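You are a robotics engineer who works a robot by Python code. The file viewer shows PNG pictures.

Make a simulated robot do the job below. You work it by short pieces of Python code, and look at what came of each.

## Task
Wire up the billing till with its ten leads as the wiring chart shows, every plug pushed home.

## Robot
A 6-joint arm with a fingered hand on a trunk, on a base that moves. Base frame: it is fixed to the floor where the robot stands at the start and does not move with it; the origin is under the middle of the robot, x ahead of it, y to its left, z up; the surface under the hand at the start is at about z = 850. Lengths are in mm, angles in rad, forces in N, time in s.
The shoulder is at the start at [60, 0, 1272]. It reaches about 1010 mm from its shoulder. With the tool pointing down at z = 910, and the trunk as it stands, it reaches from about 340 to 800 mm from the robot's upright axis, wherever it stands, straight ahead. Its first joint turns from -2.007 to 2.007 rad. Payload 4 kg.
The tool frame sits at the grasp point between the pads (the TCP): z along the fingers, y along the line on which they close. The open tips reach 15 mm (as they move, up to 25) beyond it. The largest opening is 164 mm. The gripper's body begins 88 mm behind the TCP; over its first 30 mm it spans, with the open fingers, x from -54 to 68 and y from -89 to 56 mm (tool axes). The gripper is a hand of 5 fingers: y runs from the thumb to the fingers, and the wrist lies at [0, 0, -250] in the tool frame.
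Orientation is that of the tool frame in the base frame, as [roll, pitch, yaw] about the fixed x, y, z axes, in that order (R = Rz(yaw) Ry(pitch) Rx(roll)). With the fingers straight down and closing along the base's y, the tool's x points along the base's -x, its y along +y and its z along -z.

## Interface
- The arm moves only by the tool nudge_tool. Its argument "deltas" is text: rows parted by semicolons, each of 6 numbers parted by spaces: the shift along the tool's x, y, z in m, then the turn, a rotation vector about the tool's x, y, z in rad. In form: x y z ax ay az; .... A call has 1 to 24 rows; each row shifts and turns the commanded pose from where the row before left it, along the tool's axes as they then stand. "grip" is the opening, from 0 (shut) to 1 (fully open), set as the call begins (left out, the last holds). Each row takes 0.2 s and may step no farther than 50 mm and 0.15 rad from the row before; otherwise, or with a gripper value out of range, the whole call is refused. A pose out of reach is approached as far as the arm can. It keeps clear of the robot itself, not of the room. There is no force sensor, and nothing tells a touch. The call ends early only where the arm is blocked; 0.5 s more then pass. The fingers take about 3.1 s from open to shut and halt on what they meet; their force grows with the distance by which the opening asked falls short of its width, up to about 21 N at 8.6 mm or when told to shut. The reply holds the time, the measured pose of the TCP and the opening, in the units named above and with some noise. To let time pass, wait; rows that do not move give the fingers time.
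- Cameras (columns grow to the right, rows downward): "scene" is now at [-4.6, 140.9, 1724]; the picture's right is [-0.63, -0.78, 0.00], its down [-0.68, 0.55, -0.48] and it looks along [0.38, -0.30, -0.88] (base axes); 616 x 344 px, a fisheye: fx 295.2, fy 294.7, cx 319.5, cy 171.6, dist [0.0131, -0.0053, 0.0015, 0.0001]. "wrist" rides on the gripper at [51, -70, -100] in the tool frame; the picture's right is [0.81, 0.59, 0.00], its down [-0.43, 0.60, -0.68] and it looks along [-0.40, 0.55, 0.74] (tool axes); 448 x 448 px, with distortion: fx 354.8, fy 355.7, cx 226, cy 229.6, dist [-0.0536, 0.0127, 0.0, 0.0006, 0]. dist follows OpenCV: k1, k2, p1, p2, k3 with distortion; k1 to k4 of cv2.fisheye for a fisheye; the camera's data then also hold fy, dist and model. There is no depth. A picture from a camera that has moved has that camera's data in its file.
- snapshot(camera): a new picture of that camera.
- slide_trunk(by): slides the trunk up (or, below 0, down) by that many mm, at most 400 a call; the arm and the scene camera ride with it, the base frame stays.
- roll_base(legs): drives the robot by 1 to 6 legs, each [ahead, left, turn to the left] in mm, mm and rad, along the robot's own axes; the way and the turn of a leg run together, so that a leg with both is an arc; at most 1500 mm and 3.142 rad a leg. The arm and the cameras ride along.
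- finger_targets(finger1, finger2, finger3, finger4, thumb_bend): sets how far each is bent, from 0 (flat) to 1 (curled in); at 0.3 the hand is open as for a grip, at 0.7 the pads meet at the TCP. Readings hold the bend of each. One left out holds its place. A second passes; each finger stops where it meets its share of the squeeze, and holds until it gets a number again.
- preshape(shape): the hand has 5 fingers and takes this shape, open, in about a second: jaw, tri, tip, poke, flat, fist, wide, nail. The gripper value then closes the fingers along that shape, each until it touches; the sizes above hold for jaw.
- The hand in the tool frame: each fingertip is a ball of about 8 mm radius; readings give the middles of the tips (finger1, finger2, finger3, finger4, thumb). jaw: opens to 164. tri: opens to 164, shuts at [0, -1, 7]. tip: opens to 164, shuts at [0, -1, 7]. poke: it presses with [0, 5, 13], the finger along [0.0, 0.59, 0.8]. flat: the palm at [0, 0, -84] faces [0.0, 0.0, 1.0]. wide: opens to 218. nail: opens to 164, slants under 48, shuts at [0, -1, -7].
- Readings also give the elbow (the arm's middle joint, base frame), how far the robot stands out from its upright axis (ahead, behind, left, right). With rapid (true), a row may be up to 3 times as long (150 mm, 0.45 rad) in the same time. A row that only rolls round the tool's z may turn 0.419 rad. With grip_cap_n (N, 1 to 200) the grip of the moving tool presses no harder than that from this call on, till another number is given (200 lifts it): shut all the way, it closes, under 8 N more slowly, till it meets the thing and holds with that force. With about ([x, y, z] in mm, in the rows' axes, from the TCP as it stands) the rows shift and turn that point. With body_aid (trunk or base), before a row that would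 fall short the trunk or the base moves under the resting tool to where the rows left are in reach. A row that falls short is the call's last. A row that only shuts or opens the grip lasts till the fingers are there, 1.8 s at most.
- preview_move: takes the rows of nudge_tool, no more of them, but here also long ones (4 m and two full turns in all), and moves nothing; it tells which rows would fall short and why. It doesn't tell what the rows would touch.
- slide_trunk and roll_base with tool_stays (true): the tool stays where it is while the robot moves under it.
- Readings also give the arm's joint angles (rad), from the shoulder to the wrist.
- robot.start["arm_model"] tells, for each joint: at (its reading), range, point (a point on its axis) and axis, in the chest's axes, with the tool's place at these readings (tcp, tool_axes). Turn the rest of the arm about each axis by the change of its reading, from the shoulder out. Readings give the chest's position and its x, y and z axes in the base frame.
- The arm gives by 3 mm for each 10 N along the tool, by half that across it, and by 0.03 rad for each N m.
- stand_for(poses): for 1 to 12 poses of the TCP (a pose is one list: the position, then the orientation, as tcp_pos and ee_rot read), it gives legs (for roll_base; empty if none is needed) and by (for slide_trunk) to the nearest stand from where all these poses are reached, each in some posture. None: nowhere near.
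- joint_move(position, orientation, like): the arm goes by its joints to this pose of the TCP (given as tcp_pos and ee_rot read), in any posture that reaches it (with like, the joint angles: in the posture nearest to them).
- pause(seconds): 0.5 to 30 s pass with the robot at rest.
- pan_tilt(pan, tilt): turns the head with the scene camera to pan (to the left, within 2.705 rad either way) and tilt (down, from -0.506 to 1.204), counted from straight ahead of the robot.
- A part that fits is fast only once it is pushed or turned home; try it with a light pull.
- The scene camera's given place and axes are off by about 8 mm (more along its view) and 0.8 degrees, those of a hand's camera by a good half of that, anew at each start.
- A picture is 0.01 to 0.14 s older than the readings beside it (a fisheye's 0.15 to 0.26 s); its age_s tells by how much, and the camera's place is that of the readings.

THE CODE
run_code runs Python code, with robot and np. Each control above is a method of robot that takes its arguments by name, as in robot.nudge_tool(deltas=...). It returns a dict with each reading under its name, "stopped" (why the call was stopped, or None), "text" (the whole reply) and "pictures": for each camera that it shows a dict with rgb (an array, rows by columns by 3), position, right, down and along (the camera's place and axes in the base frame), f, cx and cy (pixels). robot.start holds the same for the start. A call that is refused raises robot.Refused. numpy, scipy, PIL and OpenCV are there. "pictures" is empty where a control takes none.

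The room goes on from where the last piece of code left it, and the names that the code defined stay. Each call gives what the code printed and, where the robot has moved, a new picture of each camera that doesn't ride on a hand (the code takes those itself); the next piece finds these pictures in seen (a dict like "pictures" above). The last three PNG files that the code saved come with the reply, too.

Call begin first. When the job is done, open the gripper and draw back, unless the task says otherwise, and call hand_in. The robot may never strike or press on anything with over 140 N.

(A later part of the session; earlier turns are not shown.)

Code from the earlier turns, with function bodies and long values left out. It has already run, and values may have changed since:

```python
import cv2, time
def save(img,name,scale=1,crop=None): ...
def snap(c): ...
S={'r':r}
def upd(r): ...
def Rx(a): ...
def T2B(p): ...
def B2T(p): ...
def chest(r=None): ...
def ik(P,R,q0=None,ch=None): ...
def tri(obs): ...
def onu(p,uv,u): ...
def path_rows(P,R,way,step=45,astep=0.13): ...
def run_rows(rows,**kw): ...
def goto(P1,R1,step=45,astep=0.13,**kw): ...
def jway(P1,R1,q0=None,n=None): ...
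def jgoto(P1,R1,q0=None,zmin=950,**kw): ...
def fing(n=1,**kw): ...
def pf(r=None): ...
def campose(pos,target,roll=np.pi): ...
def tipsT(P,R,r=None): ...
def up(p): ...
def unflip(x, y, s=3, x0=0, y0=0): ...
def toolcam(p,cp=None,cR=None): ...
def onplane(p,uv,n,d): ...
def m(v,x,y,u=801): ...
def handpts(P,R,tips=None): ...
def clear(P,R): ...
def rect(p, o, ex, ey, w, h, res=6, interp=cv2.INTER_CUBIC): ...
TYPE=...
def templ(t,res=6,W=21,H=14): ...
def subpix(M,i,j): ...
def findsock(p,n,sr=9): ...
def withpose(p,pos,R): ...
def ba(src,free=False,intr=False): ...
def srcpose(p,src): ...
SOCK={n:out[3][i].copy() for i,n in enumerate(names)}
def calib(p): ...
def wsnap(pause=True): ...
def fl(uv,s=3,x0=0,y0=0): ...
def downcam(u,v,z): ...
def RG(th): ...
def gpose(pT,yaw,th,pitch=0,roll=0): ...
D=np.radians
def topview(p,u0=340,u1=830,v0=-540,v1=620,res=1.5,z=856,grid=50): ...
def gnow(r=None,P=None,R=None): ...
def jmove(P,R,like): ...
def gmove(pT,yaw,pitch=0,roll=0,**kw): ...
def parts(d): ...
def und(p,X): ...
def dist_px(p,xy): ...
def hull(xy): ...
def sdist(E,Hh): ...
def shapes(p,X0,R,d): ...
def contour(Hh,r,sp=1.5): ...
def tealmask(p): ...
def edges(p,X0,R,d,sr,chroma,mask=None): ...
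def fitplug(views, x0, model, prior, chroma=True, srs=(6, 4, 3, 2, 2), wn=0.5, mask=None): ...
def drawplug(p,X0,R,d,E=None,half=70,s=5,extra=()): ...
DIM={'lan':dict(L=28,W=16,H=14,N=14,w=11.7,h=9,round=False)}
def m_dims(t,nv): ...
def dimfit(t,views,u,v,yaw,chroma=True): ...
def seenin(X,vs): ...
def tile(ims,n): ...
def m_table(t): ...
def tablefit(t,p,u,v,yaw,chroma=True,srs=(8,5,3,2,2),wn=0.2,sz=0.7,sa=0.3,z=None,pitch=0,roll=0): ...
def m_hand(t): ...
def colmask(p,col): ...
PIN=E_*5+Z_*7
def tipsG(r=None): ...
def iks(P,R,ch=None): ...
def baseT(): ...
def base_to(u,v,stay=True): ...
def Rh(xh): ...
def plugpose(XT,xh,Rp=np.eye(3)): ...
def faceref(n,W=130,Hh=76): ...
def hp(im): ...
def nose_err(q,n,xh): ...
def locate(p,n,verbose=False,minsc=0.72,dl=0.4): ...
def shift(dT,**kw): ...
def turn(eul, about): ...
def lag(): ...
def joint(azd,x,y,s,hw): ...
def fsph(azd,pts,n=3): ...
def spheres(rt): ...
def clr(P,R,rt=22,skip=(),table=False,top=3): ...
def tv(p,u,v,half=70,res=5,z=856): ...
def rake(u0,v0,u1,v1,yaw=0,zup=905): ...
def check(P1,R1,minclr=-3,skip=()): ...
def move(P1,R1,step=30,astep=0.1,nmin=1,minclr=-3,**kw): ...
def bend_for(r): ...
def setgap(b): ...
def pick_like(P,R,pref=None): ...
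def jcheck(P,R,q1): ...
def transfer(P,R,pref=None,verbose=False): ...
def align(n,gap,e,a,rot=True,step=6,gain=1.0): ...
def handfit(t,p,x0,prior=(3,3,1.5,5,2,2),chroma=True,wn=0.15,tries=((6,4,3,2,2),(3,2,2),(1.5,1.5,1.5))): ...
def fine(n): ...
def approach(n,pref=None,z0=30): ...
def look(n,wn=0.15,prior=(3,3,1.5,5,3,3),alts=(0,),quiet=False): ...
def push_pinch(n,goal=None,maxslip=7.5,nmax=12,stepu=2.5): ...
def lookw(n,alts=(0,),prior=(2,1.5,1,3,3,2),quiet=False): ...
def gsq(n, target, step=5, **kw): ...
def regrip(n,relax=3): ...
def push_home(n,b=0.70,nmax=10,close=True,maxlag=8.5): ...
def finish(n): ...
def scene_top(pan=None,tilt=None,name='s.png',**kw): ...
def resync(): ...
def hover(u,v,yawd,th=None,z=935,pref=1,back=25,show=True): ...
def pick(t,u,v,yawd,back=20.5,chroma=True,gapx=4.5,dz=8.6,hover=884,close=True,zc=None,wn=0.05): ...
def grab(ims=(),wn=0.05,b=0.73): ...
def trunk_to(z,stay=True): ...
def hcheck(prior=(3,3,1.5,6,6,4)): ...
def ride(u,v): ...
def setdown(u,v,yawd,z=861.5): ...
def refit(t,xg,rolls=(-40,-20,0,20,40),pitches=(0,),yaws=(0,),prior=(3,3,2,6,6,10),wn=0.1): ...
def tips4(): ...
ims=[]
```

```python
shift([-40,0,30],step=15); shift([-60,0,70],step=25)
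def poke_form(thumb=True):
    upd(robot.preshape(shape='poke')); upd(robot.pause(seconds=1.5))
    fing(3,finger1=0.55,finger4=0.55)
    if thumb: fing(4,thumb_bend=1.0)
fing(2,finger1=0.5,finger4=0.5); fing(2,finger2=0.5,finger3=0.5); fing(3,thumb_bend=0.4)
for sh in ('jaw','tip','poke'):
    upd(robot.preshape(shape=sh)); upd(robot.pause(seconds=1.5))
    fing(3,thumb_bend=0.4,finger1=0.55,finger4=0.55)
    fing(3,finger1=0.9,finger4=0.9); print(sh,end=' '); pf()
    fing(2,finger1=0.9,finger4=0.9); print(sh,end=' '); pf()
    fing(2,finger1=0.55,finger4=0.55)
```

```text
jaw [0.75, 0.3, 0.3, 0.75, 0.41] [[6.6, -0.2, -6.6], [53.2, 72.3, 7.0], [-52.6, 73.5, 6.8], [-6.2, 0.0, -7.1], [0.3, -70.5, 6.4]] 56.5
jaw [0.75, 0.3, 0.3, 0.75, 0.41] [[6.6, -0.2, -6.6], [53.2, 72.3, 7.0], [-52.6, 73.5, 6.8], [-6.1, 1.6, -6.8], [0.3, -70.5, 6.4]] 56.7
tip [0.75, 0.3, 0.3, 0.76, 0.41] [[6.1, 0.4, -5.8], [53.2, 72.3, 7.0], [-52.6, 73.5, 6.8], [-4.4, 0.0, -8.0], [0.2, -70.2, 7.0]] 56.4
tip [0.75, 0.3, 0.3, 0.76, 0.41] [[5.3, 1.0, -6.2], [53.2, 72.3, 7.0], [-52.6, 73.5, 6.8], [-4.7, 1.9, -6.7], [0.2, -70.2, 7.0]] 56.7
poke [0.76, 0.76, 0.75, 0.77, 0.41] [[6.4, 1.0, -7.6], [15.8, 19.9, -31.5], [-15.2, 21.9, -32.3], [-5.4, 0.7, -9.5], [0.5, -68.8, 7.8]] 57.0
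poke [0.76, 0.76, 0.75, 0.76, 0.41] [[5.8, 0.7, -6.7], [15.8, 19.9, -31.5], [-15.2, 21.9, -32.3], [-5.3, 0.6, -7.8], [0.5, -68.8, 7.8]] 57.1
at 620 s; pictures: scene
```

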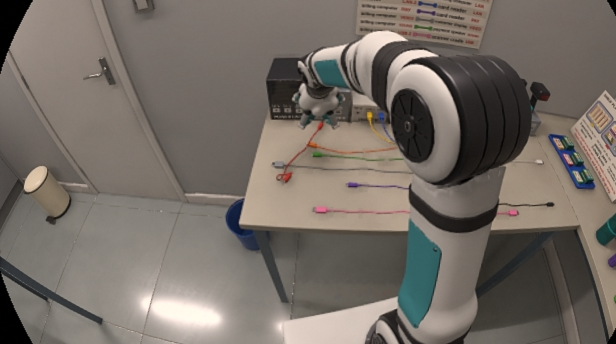

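```python
fing(4,thumb_bend=1.0); pf()
S['th']=D(28); gmove([725,400,930],D(-15)); p=wsnap(); save(tv(p,740,400,70,5),'a.png')
```

```text
[0.55, 0.76, 0.75, 0.55, 0.99] [[37.9, -12.0, 6.8], [15.8, 19.9, -31.5], [-15.2, 21.9, -32.3], [-36.6, -11.8, 6.4], [-0.7, 28.1, -40.7]] 56.7
at 626 s; pictures: scene, a.png
```

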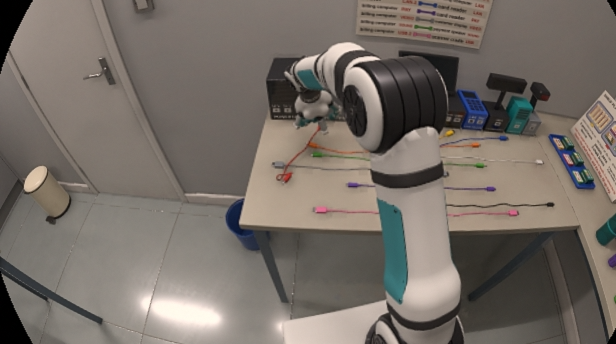

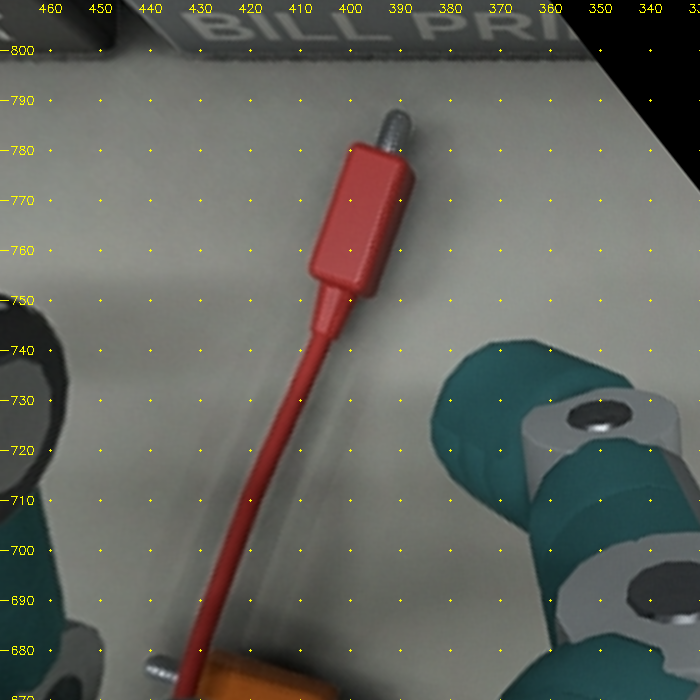

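```python
pick('bar',778.5,393,-17,back=18.5,dz=7.4,gapx=3,close=False)
def hl(prior=(3,3,2,5,3,3),d=(0,0,0,0,0,0),wn=0.05):
    p=wsnap(); S['xh'],im,st=handfit(S['t'],p,S['xh']+np.array(d),prior,S['chroma'],wn=wn); S['p']=p; tg=tipsG(); x=S['xh']
    zp=x[2]+np.sin(D(x[4]))*(x[0]-tg[:,0].mean())
    print('hand',x.round(1),st[1:],tg.round(1).tolist(),'tips over centre %.1f'%(tg[:,2].mean()-zp),'gap %.1f'%np.linalg.norm(tg[0]-tg[1]),'z %.1f'%gnow(P=p['P'],R=p['R'])[0][2]); return im
ims=[hl()]
fing(2,finger1=0.9,finger4=0.9); ims.append(hl())
shift([0,0,6],step=3); ims.append(hl())
shift([0,0,25],step=8); ims.append(hl())
save(np.hstack(ims),'b.png',0.62)
```

```text
table [777.2 392.6 855.9 -19.1  -0.    0.1] (138, 0.149)
low [ 19.4   1.4 -16.3   0.4   0.    0. ] (107, 0.133, 76)
down 857.8 [17.8  0.7 -3.4 -0.2  0.   0. ] (143, 0.152, 86) [[1.1, -16.7, 0.6], [1.2, 17.2, 0.2]]
hand [17.7  0.6 -3.2  0.1  0.8  0.7] (0.145, 85) [[-1.0, -16.0, 0.5], [-0.2, 16.9, 1.7]] tips over centre 4.0 gap 32.9 z 859.5
hand [15.6 -1.8 -1.8 -1.8  2.1 -2. ] (0.141, 51) [[-3.4, -12.1, 3.3], [-2.9, 13.1, 0.7]] tips over centre 3.1 gap 25.3 z 859.2
hand [15.3 -1.4 -1.8 -0.6  2.4 -3.3] (0.146, 53) [[-3.4, -12.1, 3.3], [-2.9, 13.1, 0.7]] tips over centre 3.0 gap 25.3 z 864.3
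hand [15.3 -1.3 -1.8 -0.5  2.  -3.6] (0.133, 54) [[-3.4, -12.1, 3.3], [-2.9, 13.1, 0.7]] tips over centre 3.2 gap 25.3 z 889.5
at 638 s; pictures: scene, b.png
```

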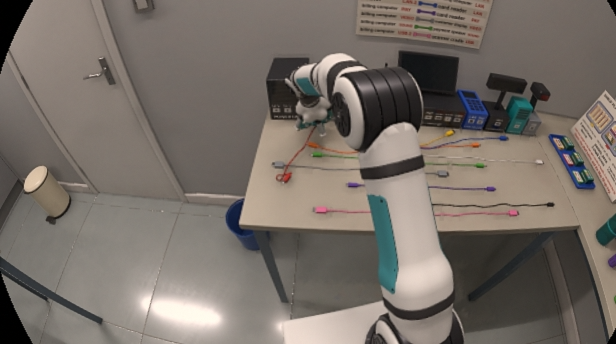

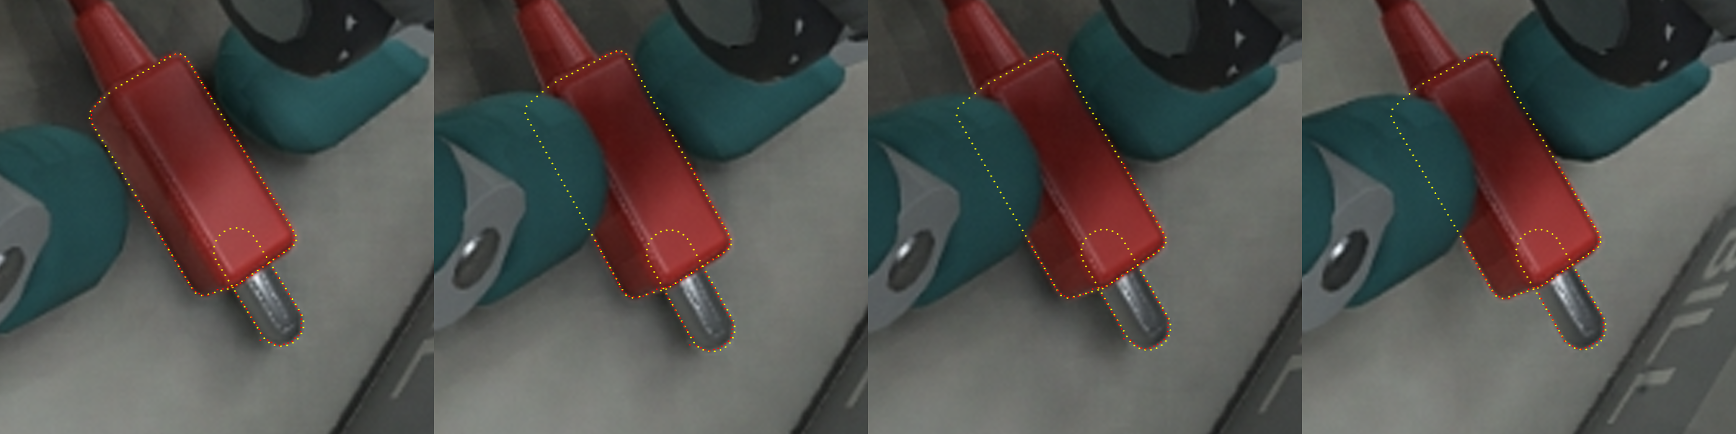

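```python
fing(2,finger1=1.0,finger4=1.0); hl()
fing(2,finger1=1.0,finger4=1.0); hl()
xh=S['xh'].copy(); xh[5]=0
P,R=plugpose(SOCK['B24']+[-10-14,0,0],xh); move(P,R,step=10); fine('B24')
```

```text
hand [13.6 -1.5 -2.  -1.6  2.8 -3.1] (0.126, 52) [[-5.4, -10.5, 3.9], [-4.2, 12.4, 1.1]] tips over centre 3.6 gap 23.1 z 889.5
hand [13.5 -1.8 -1.8 -2.2  2.8 -3. ] (0.121, 55) [[-6.5, -10.5, 3.2], [-4.2, 12.4, 1.1]] tips over centre 3.1 gap 23.1 z 889.5
hand [13.5 -1.8 -1.8 -2.8  2.8 -3.4] (0.138, 53) loc ([1.1, 0.8, -0.0], 9, 0.15) NOSE [-13.    0.6   0.3] [-0.8  0.2 -3.4] lag [-0.8 -0.8 -0.3] tips [-5.3  1.   2.1]
hand [13.5 -1.8 -1.8 -2.9  2.7 -3.6] (0.136, 53) loc ([1.4, 1.7, -0.3], 9, 0.15) NOSE [-9.9 -0.6  0.3] [ 0.2 -0.3 -3.6] lag [-0.8 -0.2 -0.5] tips [-5.3  1.   2.1]
hand [13.5 -1.8 -1.9 -2.9  2.7 -3.7] (0.143, 52) loc ([0.7, 0.7, -1.0], 6, 0.16) NOSE [-2.4 -0.1 -0.2] [ 0.1 -0.4 -3.8] lag [-1.  -0.1 -0.4] tips [-5.3  1.   2.1]
at 647 s; pictures: scene, b.png
```

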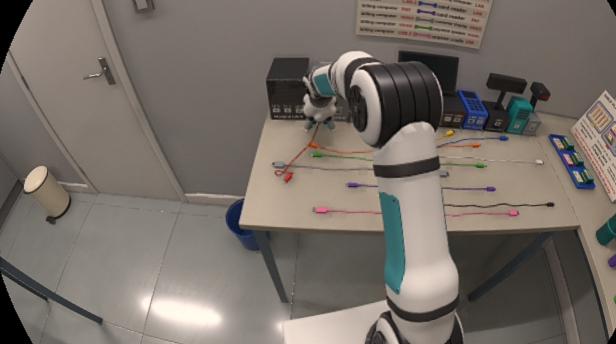

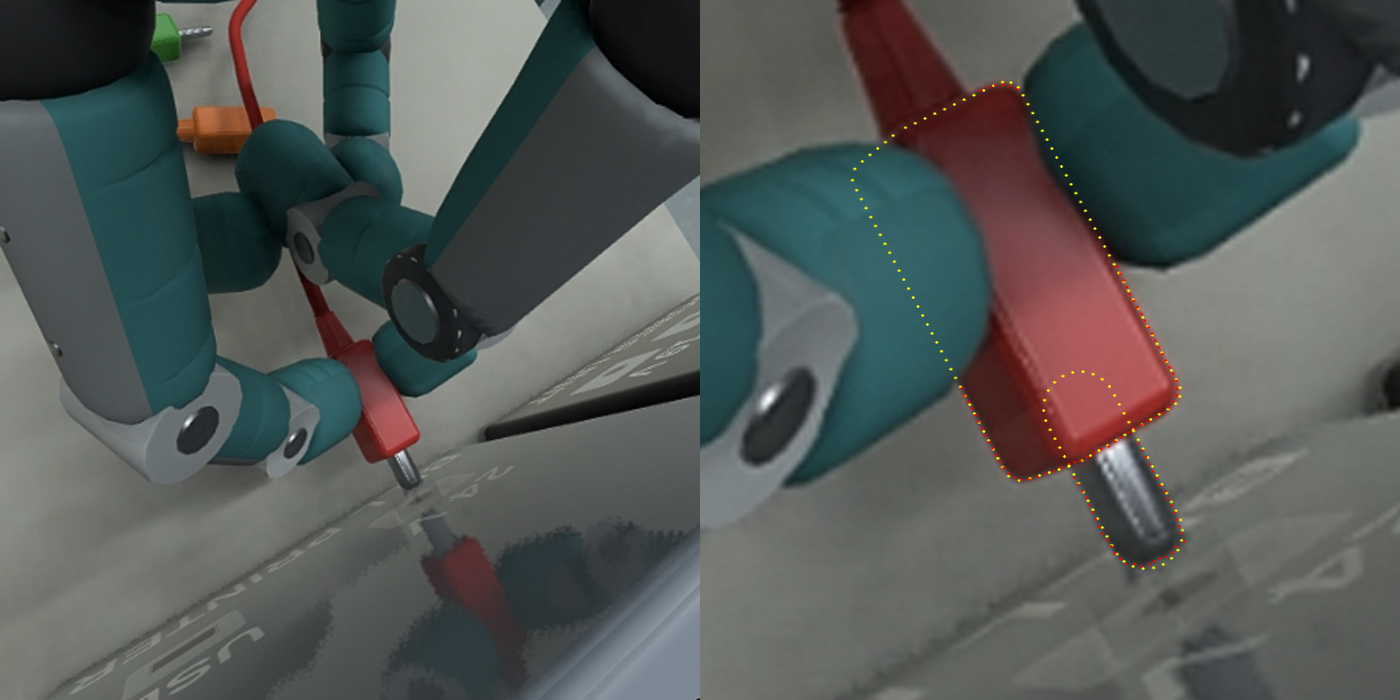

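```python
def push_pinch(n,goal=None,maxslip=5.5,nmax=12,stepu=2.5,ff=0.15):
    t=TYPE[n]; N=DIM[t]['N']; goal=N-0.4 if goal is None else goal; rel=lambda:S['xh'][0]-tipsG()[:,0].mean()
    x0=S['xh'][0]; r0=rel(); e,a=S['e'],S['a']; ims=[]; prev=e[0]; stall=0
    for i in range(nmax):
        if e[0]<1.0: d=np.array([stepu,-e[1]*0.6,-e[2]*0.6 if e[0]<-0.5 else 0.0])
        else:
            lev=N-e[0]/2+rel()
            d=np.array([stepu if stall==0 else 1.5,np.clip(D(a[0])*lev*0.6,-1,1),np.clip(ff-D(a[1]-0.2)*lev*0.7,-1.0,1.2)])
        P,R=S['cmd']; c=clr(P+T2B(d),R,14,top=1)[0]
        if c[0]<-2.5: print('clearance',c); break
        shift(d,step=2,minclr=-4); e,a=look(n,0.05 if e[0]<-1 else 0.001,alts=(0,-1.8)); ims.append(S['im'])
        stall=stall+1 if e[0]-prev<0.6 else 0; prev=e[0]
        if e[0]>=goal or r0-rel()>maxslip or stall>=3 or S['st'][2]<30: break
    S['depth']=e[0]; print('slip %.1f'%(r0-rel()))
    save(tile([cv2.resize(i,(420,420),interpolation=cv2.INTER_AREA) for i in ims[-8:]],4),'b.png')
push_pinch('B24',maxslip=2.5)
```

```text
hand [13.5 -1.8 -1.8 -2.9  2.6 -3.7] (0.142, 53) loc ([1.4, 1.1, -0.5], 6, 0.18) NOSE [-0.3  0.1 -0.4] [ 0.1 -0.4 -3.7] lag [-0.6 -0.3 -0. ] tips [-5.3  1.   2.1]
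hand [12.9 -1.9 -1.7 -3.6  2.  -4. ] (0.137, 52) loc ([1.5, 0.9, -0.7], 5, 0.16) NOSE [ 1.4  0.2 -0.3] [-0.6 -1.1 -4. ] lag [-0.3 -0.7  0. ] tips [-5.6  0.5  2.2]
hand [12.  -2.1 -1.9 -4.   1.9 -3.7] (0.141, 53) loc ([0.5, 0.3, -0.1], 5, 0.15) NOSE [ 2.5  0.3 -0.3] [-1.  -1.2 -3.7] lag [ 0.2 -1.2  0.5] tips [-6.3 -0.1  2.2]
hand [11.1 -1.9 -1.9 -3.5  2.3 -3.7] (0.135, 51) loc ([0.7, 0.7, -0.7], 5, 0.18) NOSE [3.2 0.  0.1] [-0.5 -0.8 -3.7] lag [ 1.1 -1.   0.5] tips [-7.3  1.   1.7]
hand [ 9.8 -1.7 -2.5 -3.2  3.4 -3.6] (0.143, 49) loc ([0.5, 0.7, 0.0], 3, 0.19) NOSE [ 4.1 -0.2  0.8] [-0.1  0.3 -3.6] lag [ 1.5 -0.7 -0.5] tips [-7.3  0.4  2. ]
hand [ 8.8 -1.3 -2.8 -2.3  4.1 -3.7] (0.158, 46) loc ([0.9, 1.0, -1.3], 2, 0.19) NOSE [ 4.9  0.2 -0.2] [ 0.8  1.1 -3.7] lag [ 2.  -0.6  0.1] tips [-8.9  1.2  1.3]
hand [ 7.3 -1.3 -3.1 -2.8  4.1 -3.9] (0.14, 48) loc None NOSE [ 5.4 -0.3 -0.1] [ 0.2  1.1 -4. ] lag [ 2.6 -0.2 -0.5] tips [-9.6  0.4  1.8]
hand [ 6.2 -1.1 -2.7 -2.4  2.8 -3.8] (0.147, 49) loc None NOSE [ 4.7 -0.3  0. ] [ 0.7 -0.2 -4. ] lag [ 3.7  0.1 -0.2] tips [-10.8   0.5   1.8]
hand [ 3.1 -0.6 -2.6 -4.5  1.5 -0.4] (0.165, 42) loc None NOSE [ 6.3 -0.7 -0.3] [-1.5 -1.5 -0.5] lag [0.5 0.7 0.6] tips [-8.5 -0.3  2.2]
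slip 7.2
at 658 s; pictures: scene, b.png
```

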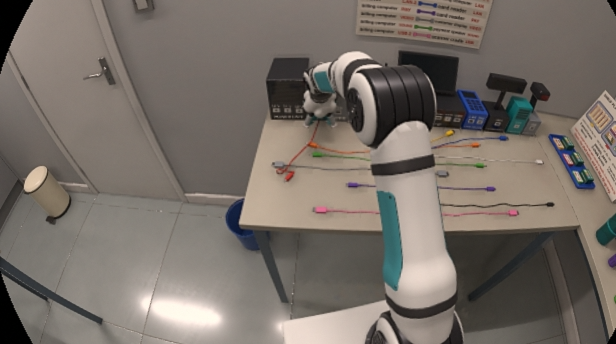

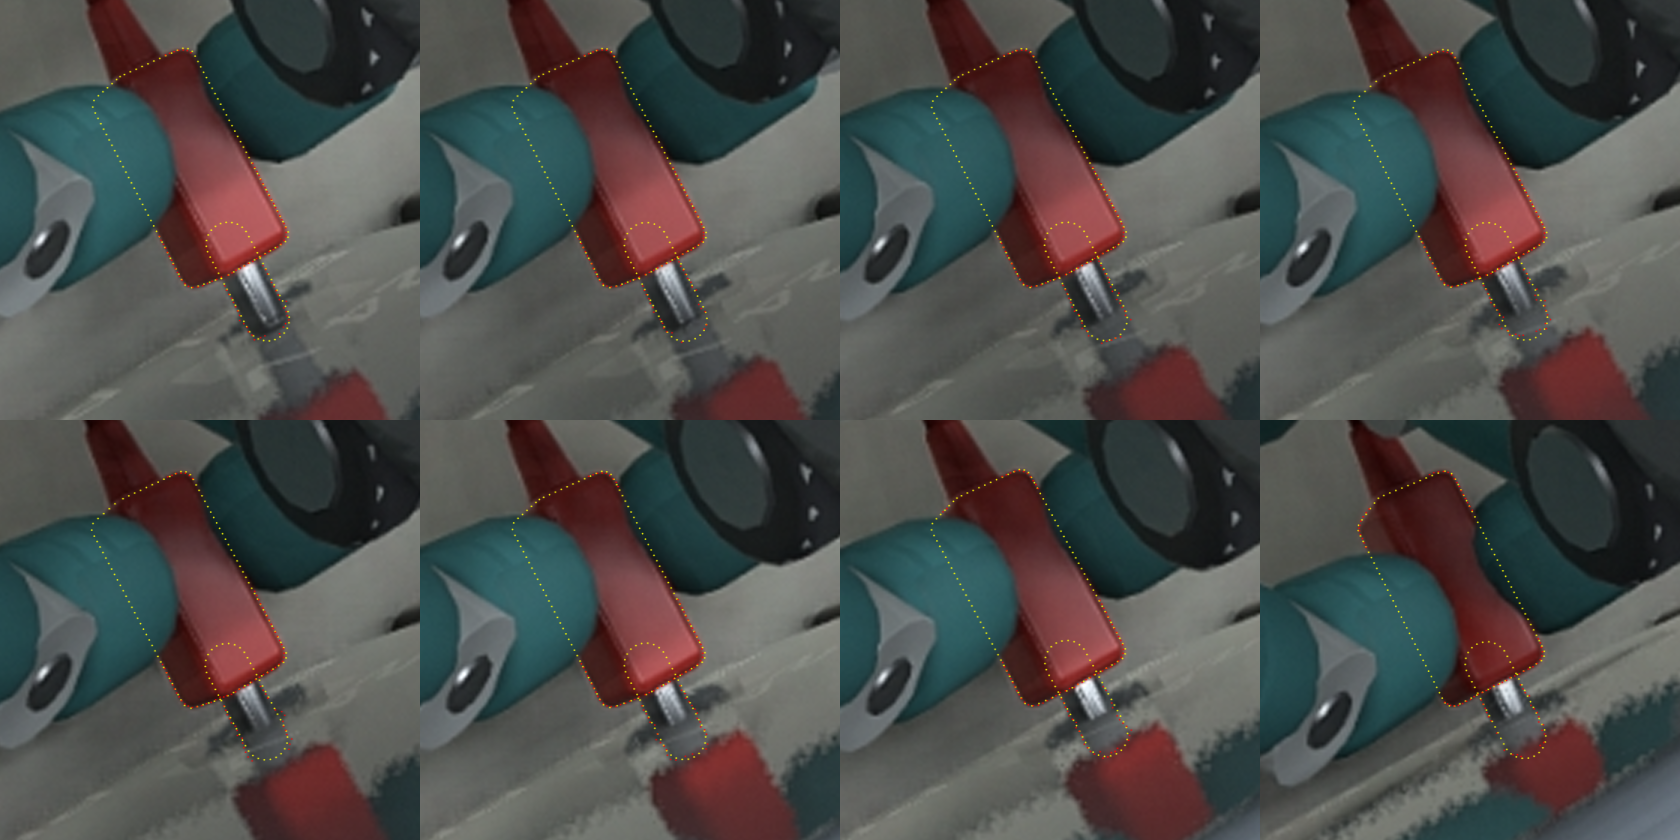

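```python
S['depth']=5.5; ims=regrip('B24',4); save(np.hstack(ims),'b.png',0.8)
```

```text
hand [13.6 -2.8 -2.3 -6.2  2.8  0.6] (0.143, 75) loc ([0.4, 1.5, -0.2], 3, 0.05) NOSE [ 6.2 -0.2 -0.3] [-3.2 -0.3  0.8] lag [-0.8 -1.7  1.3] tips [-0.2  1.   0.6] 30.7
hand [36.1  1.3 -1.1 -1.6 -0.8 -0. ] (0.143, 111) loc ([1.5, 0.3, -0.1], 6, 0.12) NOSE [ 6.1 -0.  -0.1] [-1.6 -0.3  0.3] lag [-1.6 -0.7 -0.1] tips [-0.2  1.   0.6] 30.7
hand [37.4  0.4  0.3 -1.6 -0.9 -0.2] (0.143, 113) loc ([1.1, 0.2, -1.0], 6, 0.1) NOSE [ 6.1 -0.  -0.1] [-1.7 -0.4  0.1] lag [-0.8 -0.7 -0.2] tips [-0.2  1.   0.6] 30.7
at 665 s; pictures: scene, b.png
```

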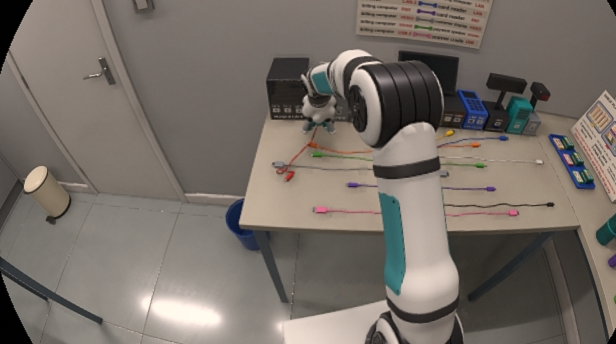

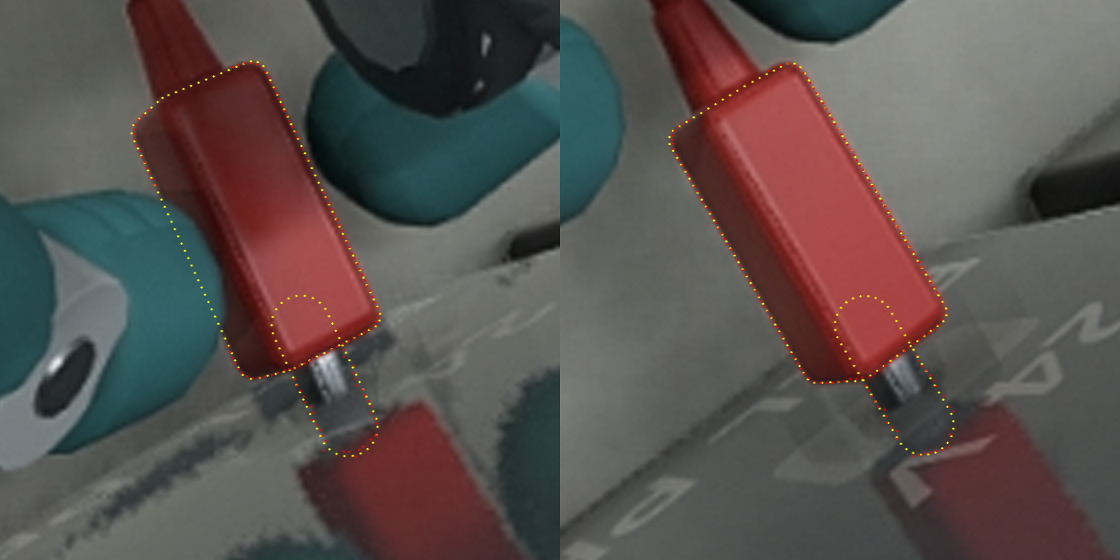

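```python
def push_home(n,b=0.695,nmax=10,close=True,maxlag=8.5,hi=1.8):
    t=TYPE[n]; d=DIM[t]; N=d['N']; ims=[]; home=0
    if close: fing(2,finger1=b,finger4=b); S['lag0']=lag()[0]
    e,a=lookw(n); ims.append(S['im'])
    for i in range(nmax):
        tg=tipsG().mean(0); gap=S['xh'][0]-d['L']-tg[0]-7; over=tg[2]-S['xh'][2]
        du=3 if gap<3 else min(gap+1,6)
        if home: du=2
        if gap>=3: dz=np.clip(-0.8-over,-1.5,1.5)+0.3; dv=np.clip(S['xh'][1]-d['L']*np.sin(D(S['xh'][3]))-tg[1],-1.5,1.5)*0.7
        else:
            dz=np.clip(0.6-D(a[1]+0.8)*32*0.7,-1.0,1.6); dz=min(dz,max(hi-over,0.3)); dv=np.clip(D(a[0])*32*0.5,-0.8,0.8)
        if a[1]<-3.5 and not home: du=1.5
        shift([du,dv,dz],step=2,minclr=-5); e,a=lookw(n,(0,2.5,5) if not home else (0,)); ims.append(S['im'])
        if e[0]>N-0.7: home+=1
        lg=lag()[0][0]-S['lag0'][0]
        if home>=3 or (home>=2 and lg>6) or lg>maxlag or S['xh'][0]<d['L']-7 or S['st'][2]<35: break
    save(tile([cv2.resize(i,(420,420),interpolation=cv2.INTER_AREA) for i in ims[-8:]],4),'b.png'); return home
push_home('B24')
```

```text
hand [37.3 -0.1  0.3  0.4 -1.5 -0.3] (0.133, 116) loc ([1.1, 0.2, -1.0], 6, 0.12) NOSE [ 6.  -0.1  0.1] [ 0.3 -1.   0.1] lag [-0.8 -0.7 -0.2] tips [-1.6  0.2 -1. ] 19.7
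hand [31.5  0.2 -1.5  0.3 -0.7 -0.3] (0.105, 98) loc ([1.2, 0.8, -0.7], 6, 0.13) NOSE [ 5.9  0.  -0.1] [ 0.2 -0.3  0. ] lag [-1.  -0.9 -1. ] tips [-2.1  0.7  0.7] 18.4
hand [30.   0.3  0.   0.7 -2.1 -0. ] (0.119, 94) loc ([1.6, 1.3, -1.0], 6, 0.17) NOSE [ 5.9 -0.1  0.1] [ 0.6 -1.6  0.2] lag [ 0.5 -0.6  0.8] tips [-2.5  0.9  0.5] 17.8
hand [29.4 -0.1 -0.5  4.7 -4.2  1.1] (0.121, 88) loc ([1.3, 1.1, -1.0], 5, 0.17) NOSE [6.  0.2 0.1] [ 4.6 -3.5  1.3] lag [ 2.7 -0.2  1.4] tips [-1.7 -2.7 -0.9] 19.9
hand [27.1  0.  -2.7 -2.1 -0.6  0. ] (0.119, 94) loc ([0.9, 0.8, -0.4], 6, 0.16) NOSE [ 6.2 -0.1 -0.1] [-2.1 -0.   0.4] lag [ 1.7 -0.2  0.5] tips [-5.9  0.8 -1.9] 18.7
hand [25.6 -0.4 -3.  -0.5 -1.9  1.5] (0.125, 90) loc ([0.6, 0.7, -0.3], 5, 0.17) NOSE [ 6.5  0.  -0.3] [-0.4 -1.3  1.7] lag [ 3.  -1.   0.9] tips [-6.6  0.8 -2.3] 19.0
hand [25.1 -0.4 -3.8 -0.7 -1.2  2.5] (0.121, 91) loc ([1.2, 1.1, -0.5], 4, 0.12) NOSE [ 8.7  0.1 -0.7] [-0.6 -0.6  2.7] lag [ 3.3 -1.3  1.1] tips [-7.2  0.9 -1.6] 18.6
hand [23.9 -0.5 -5.  -1.  -0.3  3. ] (0.137, 85) loc ([1.5, 1.1, -0.2], 4, 0.16) NOSE [10.2  0.2 -0.9] [-0.9  0.3  3.2] lag [ 3.5 -1.6  0.3] tips [-8.   0.5 -2.3] 19.3
hand [22.6  0.  -5.1  0.4 -0.4  3.1] (0.127, 86) loc ([1.1, 2.0, -0.5], 3, 0.07) NOSE [10.1  0.3 -1. ] [0.5 0.3 3.4] lag [ 4.3 -1.2  0.4] tips [-9.3 -0.1 -3. ] 18.6
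hand [21.5 -0.2 -5.2  0.2 -0.8  2.9] (0.137, 82) loc ([0.9, 0.7, -0.6], 3, 0.06) NOSE [10.1  0.3 -0.9] [ 0.4 -0.   3.2] lag [ 5.2 -1.3  0.4] tips [-10.1   0.5  -3.3] 18.7
at 679 s; pictures: scene, b.png
```

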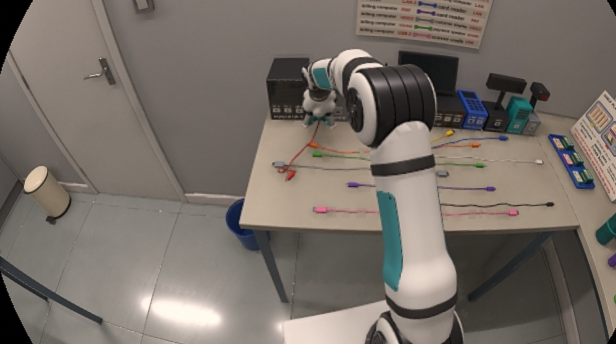

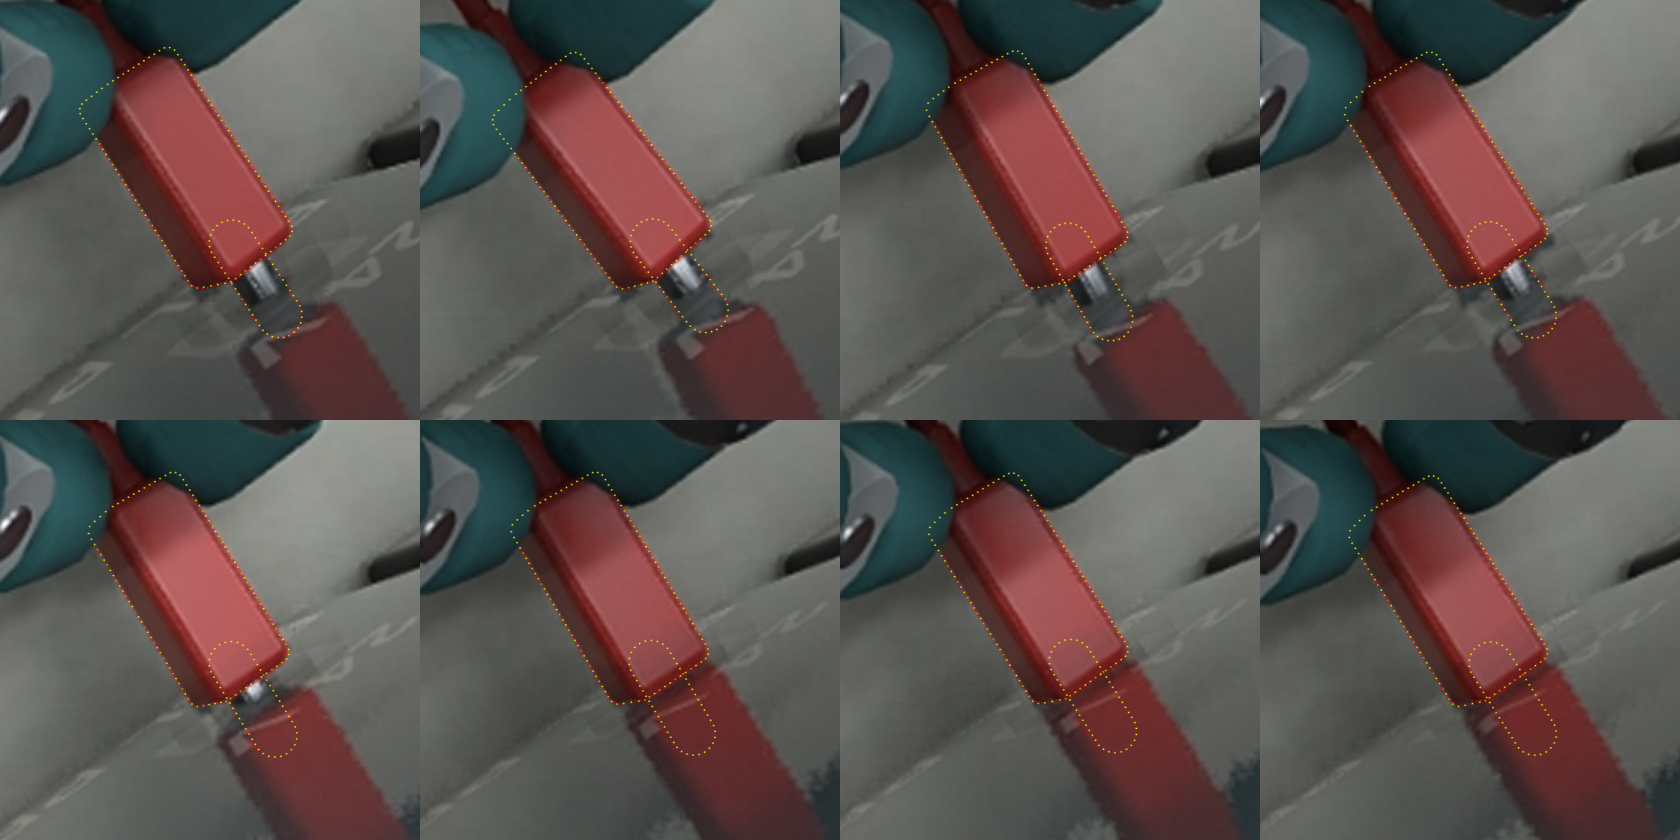

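```python
finish('B24')
gmove([600,470,1000],D(-40)); setgap(0.45); gmove([540,500,980],D(-60)); p=wsnap(); save(tv(p,560,480,100,4),'a.png')
```

```text
hand [29.8  0.2 -9.5  0.6 -0.2  3.3] (0.151, 94) loc ([0.8, 1.0, -1.4], 5, 0.17) NOSE [10.4  0.3 -0.8] [0.6 0.1 3.6] lag [ 0.2 -0.9  1.2] tips [-0.2 -0.2  0.6] 35.3
FINAL depth 10.4 of 10.2
at 691 s; pictures: scene, c.png, a.png
```

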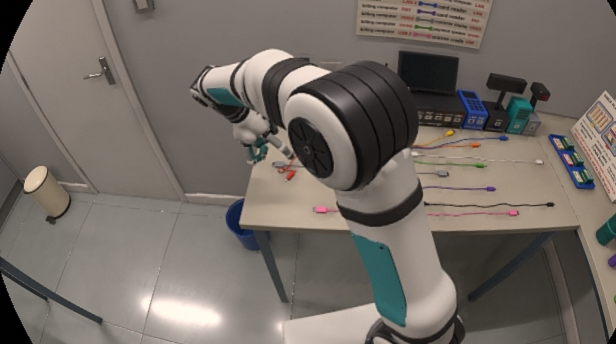

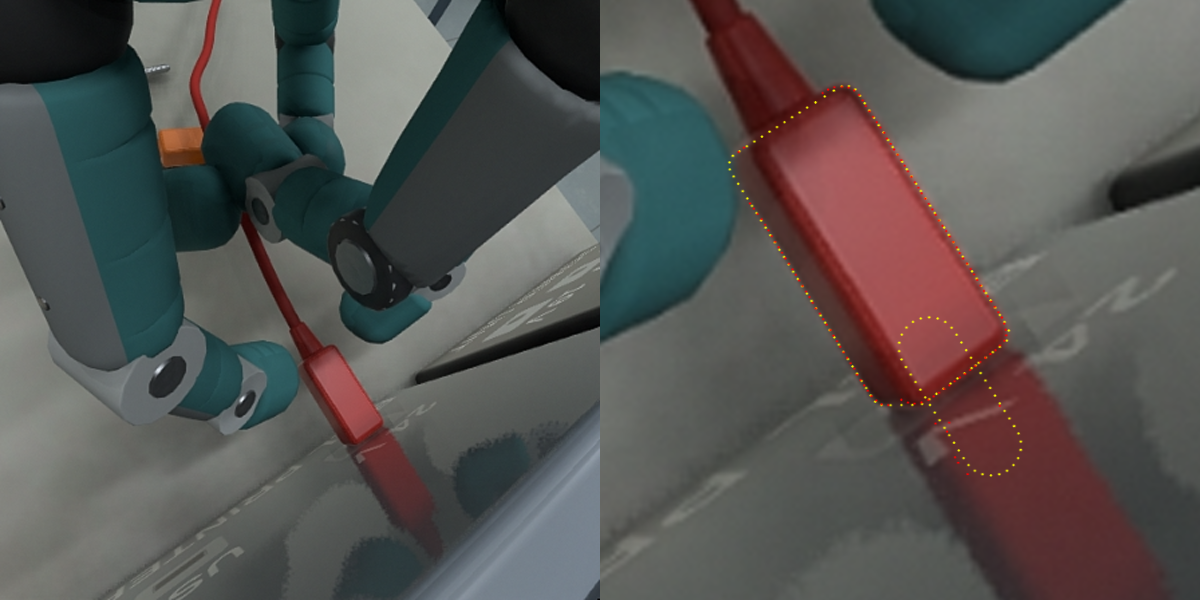

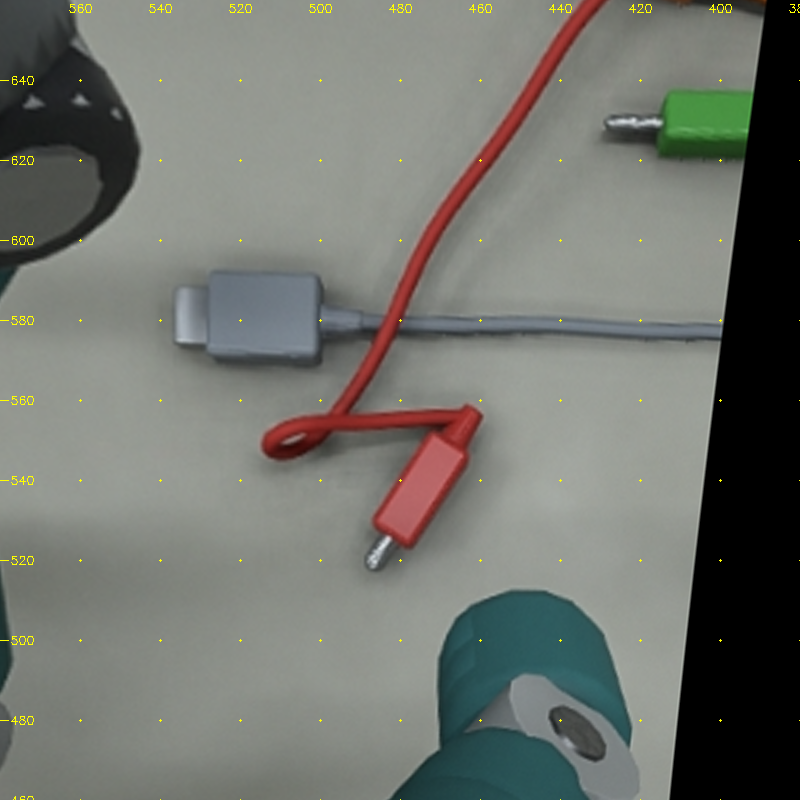

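```python
ride(0,340); trunk_to(1220)
hover(526,482,148,24,back=15)
```

```text
base (array([  2.141, 341.651]), -0.002) [-0.513, 0.469, 0.0, 1.538, -0.494, 1.302, -1.15]
clear at pick [(13.7, 'c2', 'table'), (13.7, 'c3', 'table')]
to [0.15 0.78 0.   1.63 0.29 1.09 0.48] (89.7, 'c2', 'table') 934
at 700 s; pictures: scene, a.png
```

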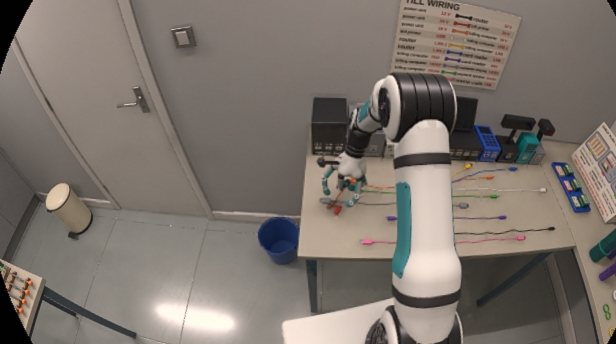

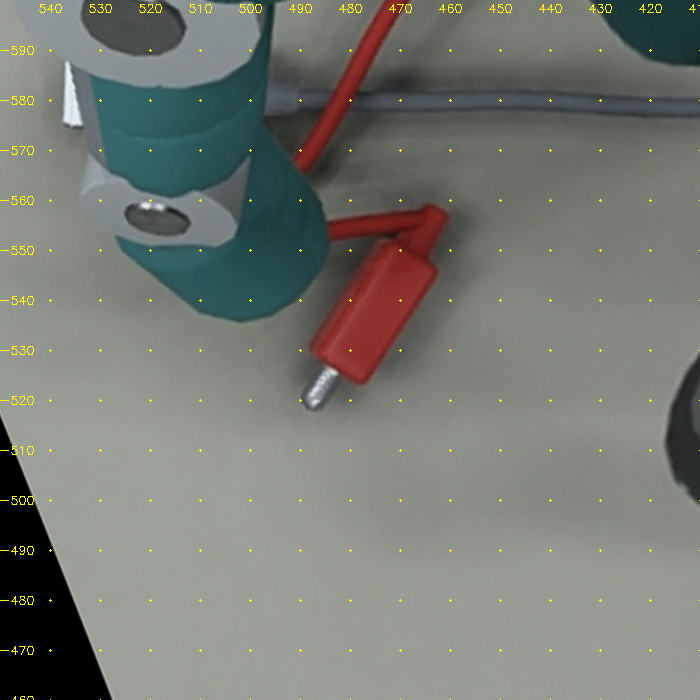

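```python
def grab(ims=(),wn=0.05,lift=32):
    ims=list(ims); fing(2,finger1=0.9,finger4=0.9); ims.append(hl(d=(-2,0,1,0,0,0),wn=wn))
    shift([0,0,6],step=3); fing(2,finger1=1.0,finger4=1.0)
    if lift: shift([0,0,lift],step=10)
    ims.append(hl(d=(-2,0,0,0,0,0),wn=wn)); save(np.hstack(ims),'b.png',0.62)
pick('bar',526.5,482,148,back=10,dz=8.0,gapx=2.5,close=False)
grab([],lift=10)
ims=[]
for x_,y_ in (([510,484,880],152),([480,492,880],158),([455,498,878],160)):
    gmove(x_,D(y_),step=8); p=wsnap(); ims.append(up(p))
save(np.hstack(ims),'a.png',1.3)
```

```text
table [526.3 481.5 856.  146.9   0.    0.1] (136, 0.158)
low [  9.   -1.8 -16.3  -0.9  -0.    0. ] (101, 0.141, 58)
down 858.4 [ 8.7  0.5 -3.8 -0.5 -0.   0. ] (117, 0.154, 68) [[1.2, -16.2, 1.9], [0.9, 16.3, 0.9]]
hand [ 4.4  0.1 -2.6 -0.5  0.2  0.1] (0.1, 25) [[-3.7, -11.2, 2.6], [-4.3, 12.2, 1.9]] tips over centre 4.8 gap 23.4 z 859.1
hand [ 1.3 -0.3 -3.  -2.8  0.6  1.1] (0.15, 40) [[-5.5, -11.6, 1.0], [-5.0, 12.8, 1.7]] tips over centre 4.2 gap 24.4 z 875.4
at 718 s; pictures: scene, b.png, a.png
```

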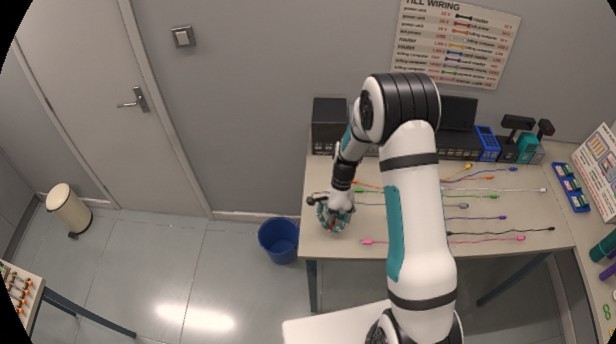

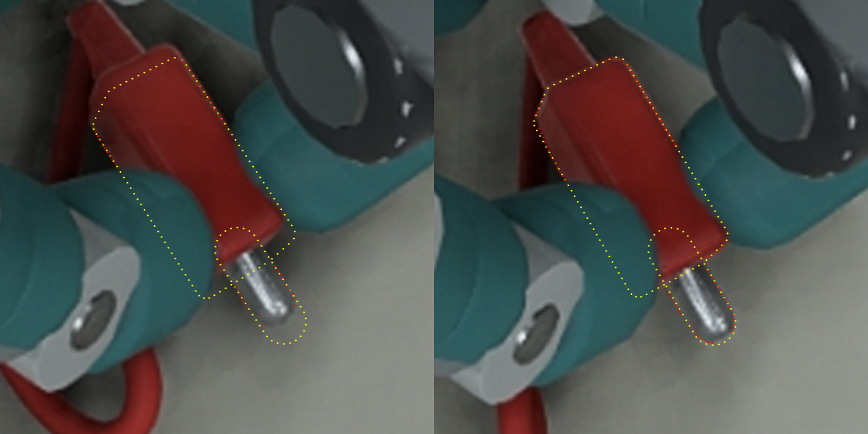

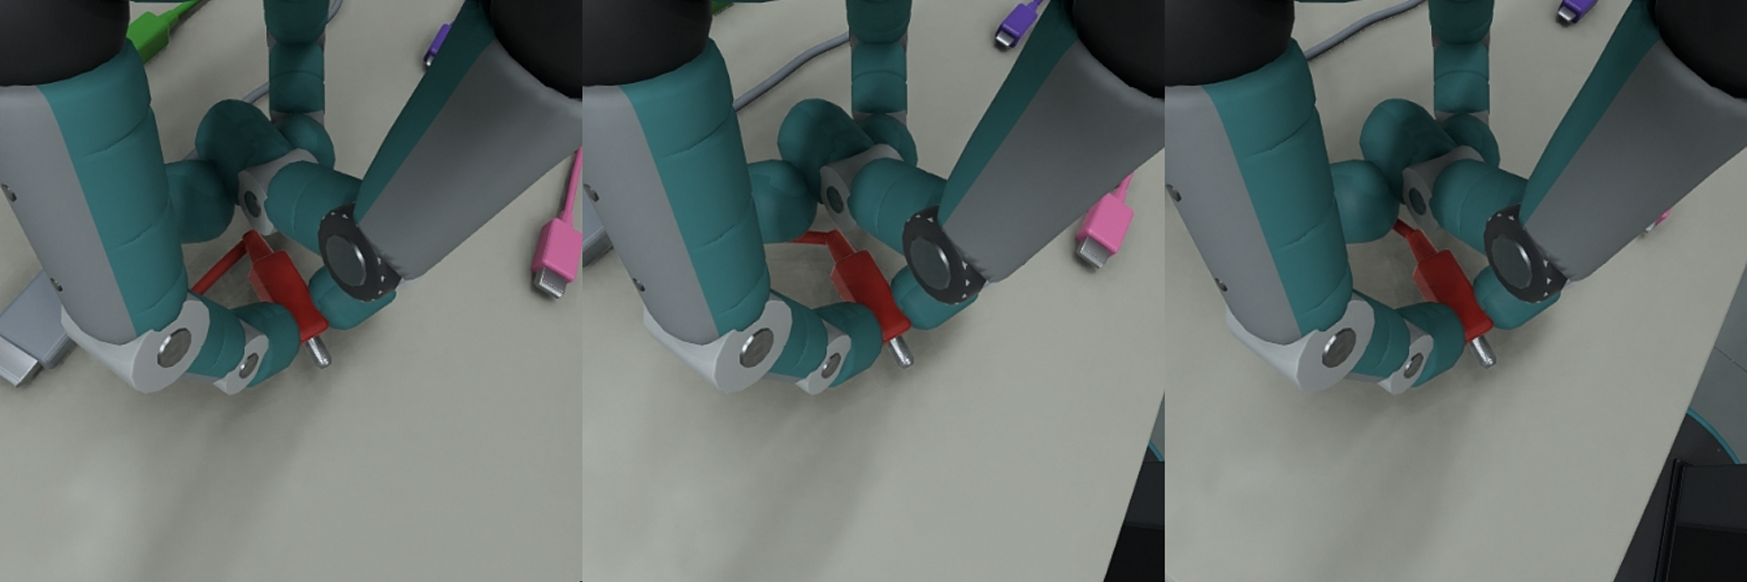

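```python
gmove([449,500,870],D(160),step=4); gmove([450,500,859.5],D(160),step=4); setgap(0.6); gmove([470,492,930],D(160),step=15); setgap(0.5)
p=wsnap(); save(tv(p,490,490,90,4),'a.png')
gmove([470,380,1000],D(120),step=30); p,_=snap('scene'); save(topview(p,380,810,200,620,2),'s.png')
```

```text
at 727 s; pictures: scene, a.png, s.png
```

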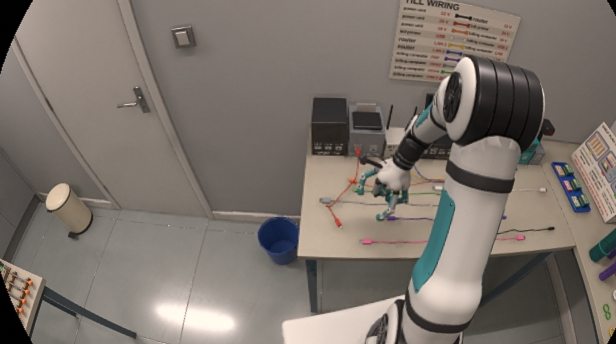

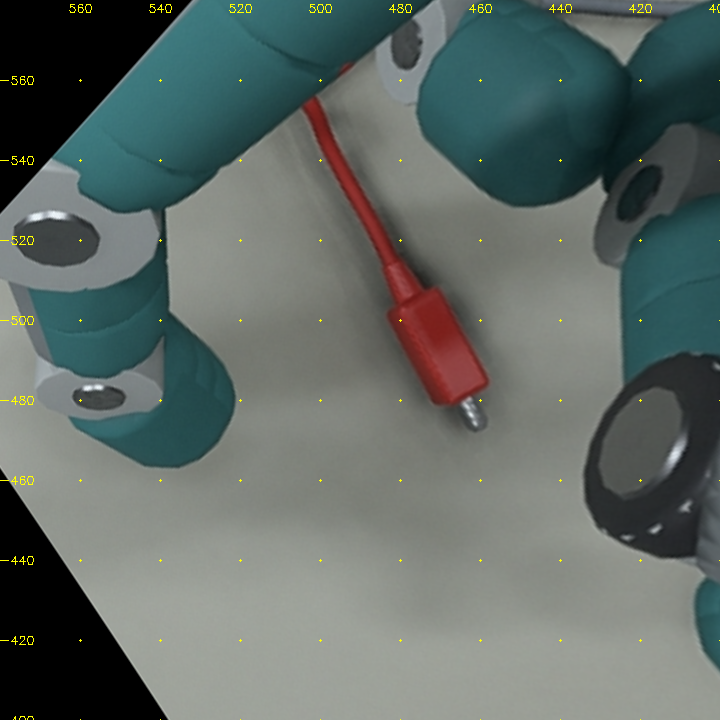

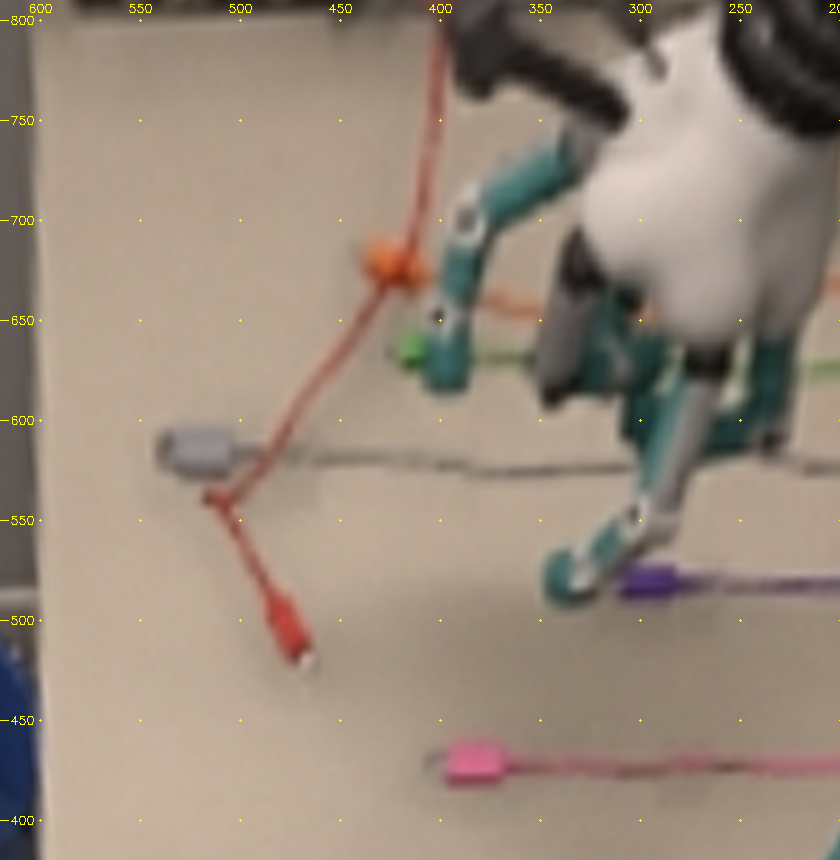

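```python
_sph=spheres
def spheres(rt):
    d=_sph(rt); d['cam']=np.array([[54,-73,-106,17.],[40,-55,-125,15]]); return d
hover(481,464,-155,24,show=False)
pick('bar',481,464.5,-155,dz=8.0,gapx=3,close=False); grab([],lift=20)
for x_,y_ in (([520,455,920],-130),([590,460,950],-90),([660,495,940],-45),([715,520,905],-8)):
    gmove(x_,D(y_),step=12,astep=0.07)
hcheck(); p,_=snap('scene'); save(p,'s.png',6,(270,110,400,230))
```

```text
clear at pick [(13.7, 'c2', 'table'), (13.7, 'c3', 'table')]
to [-0.05  0.76  0.    1.67 -0.06  1.13 -0.1 ] (89.7, 'c2', 'table') 935 
table [ 479.3  465.2  856.3 -151.6    0.     0. ] (140, 0.139)
low [ 20.1   1.5 -16.    0.5   0.    0. ] (128, 0.149, 76)
down 858.6 [19.4 -0.8 -3.1 -0.1  0.   0. ] (146, 0.157, 86) [[-0.6, -17.4, 1.1], [0.6, 16.9, 0.8]]
hand [17.2 -0.9 -2.3  0.7  1.8  1.2] (0.134, 59) [[-3.7, -12.4, 0.9], [-2.4, 12.5, 0.7]] tips over centre 2.4 gap 24.9 z 859.2
hand [15.2 -0.3 -2.3  4.4  3.3  0.8] (0.13, 56) [[-4.5, -12.4, 1.2], [-5.3, 11.3, 1.3]] tips over centre 2.4 gap 23.7 z 883.8
hand [15.3 -0.3 -2.5  3.9  3.6  0. ] (106, 0.128, 59) [[-4.5, -12.4, 1.2], [-5.3, 11.3, 1.3]]
at 753 s; pictures: scene, b.png, s.png
```

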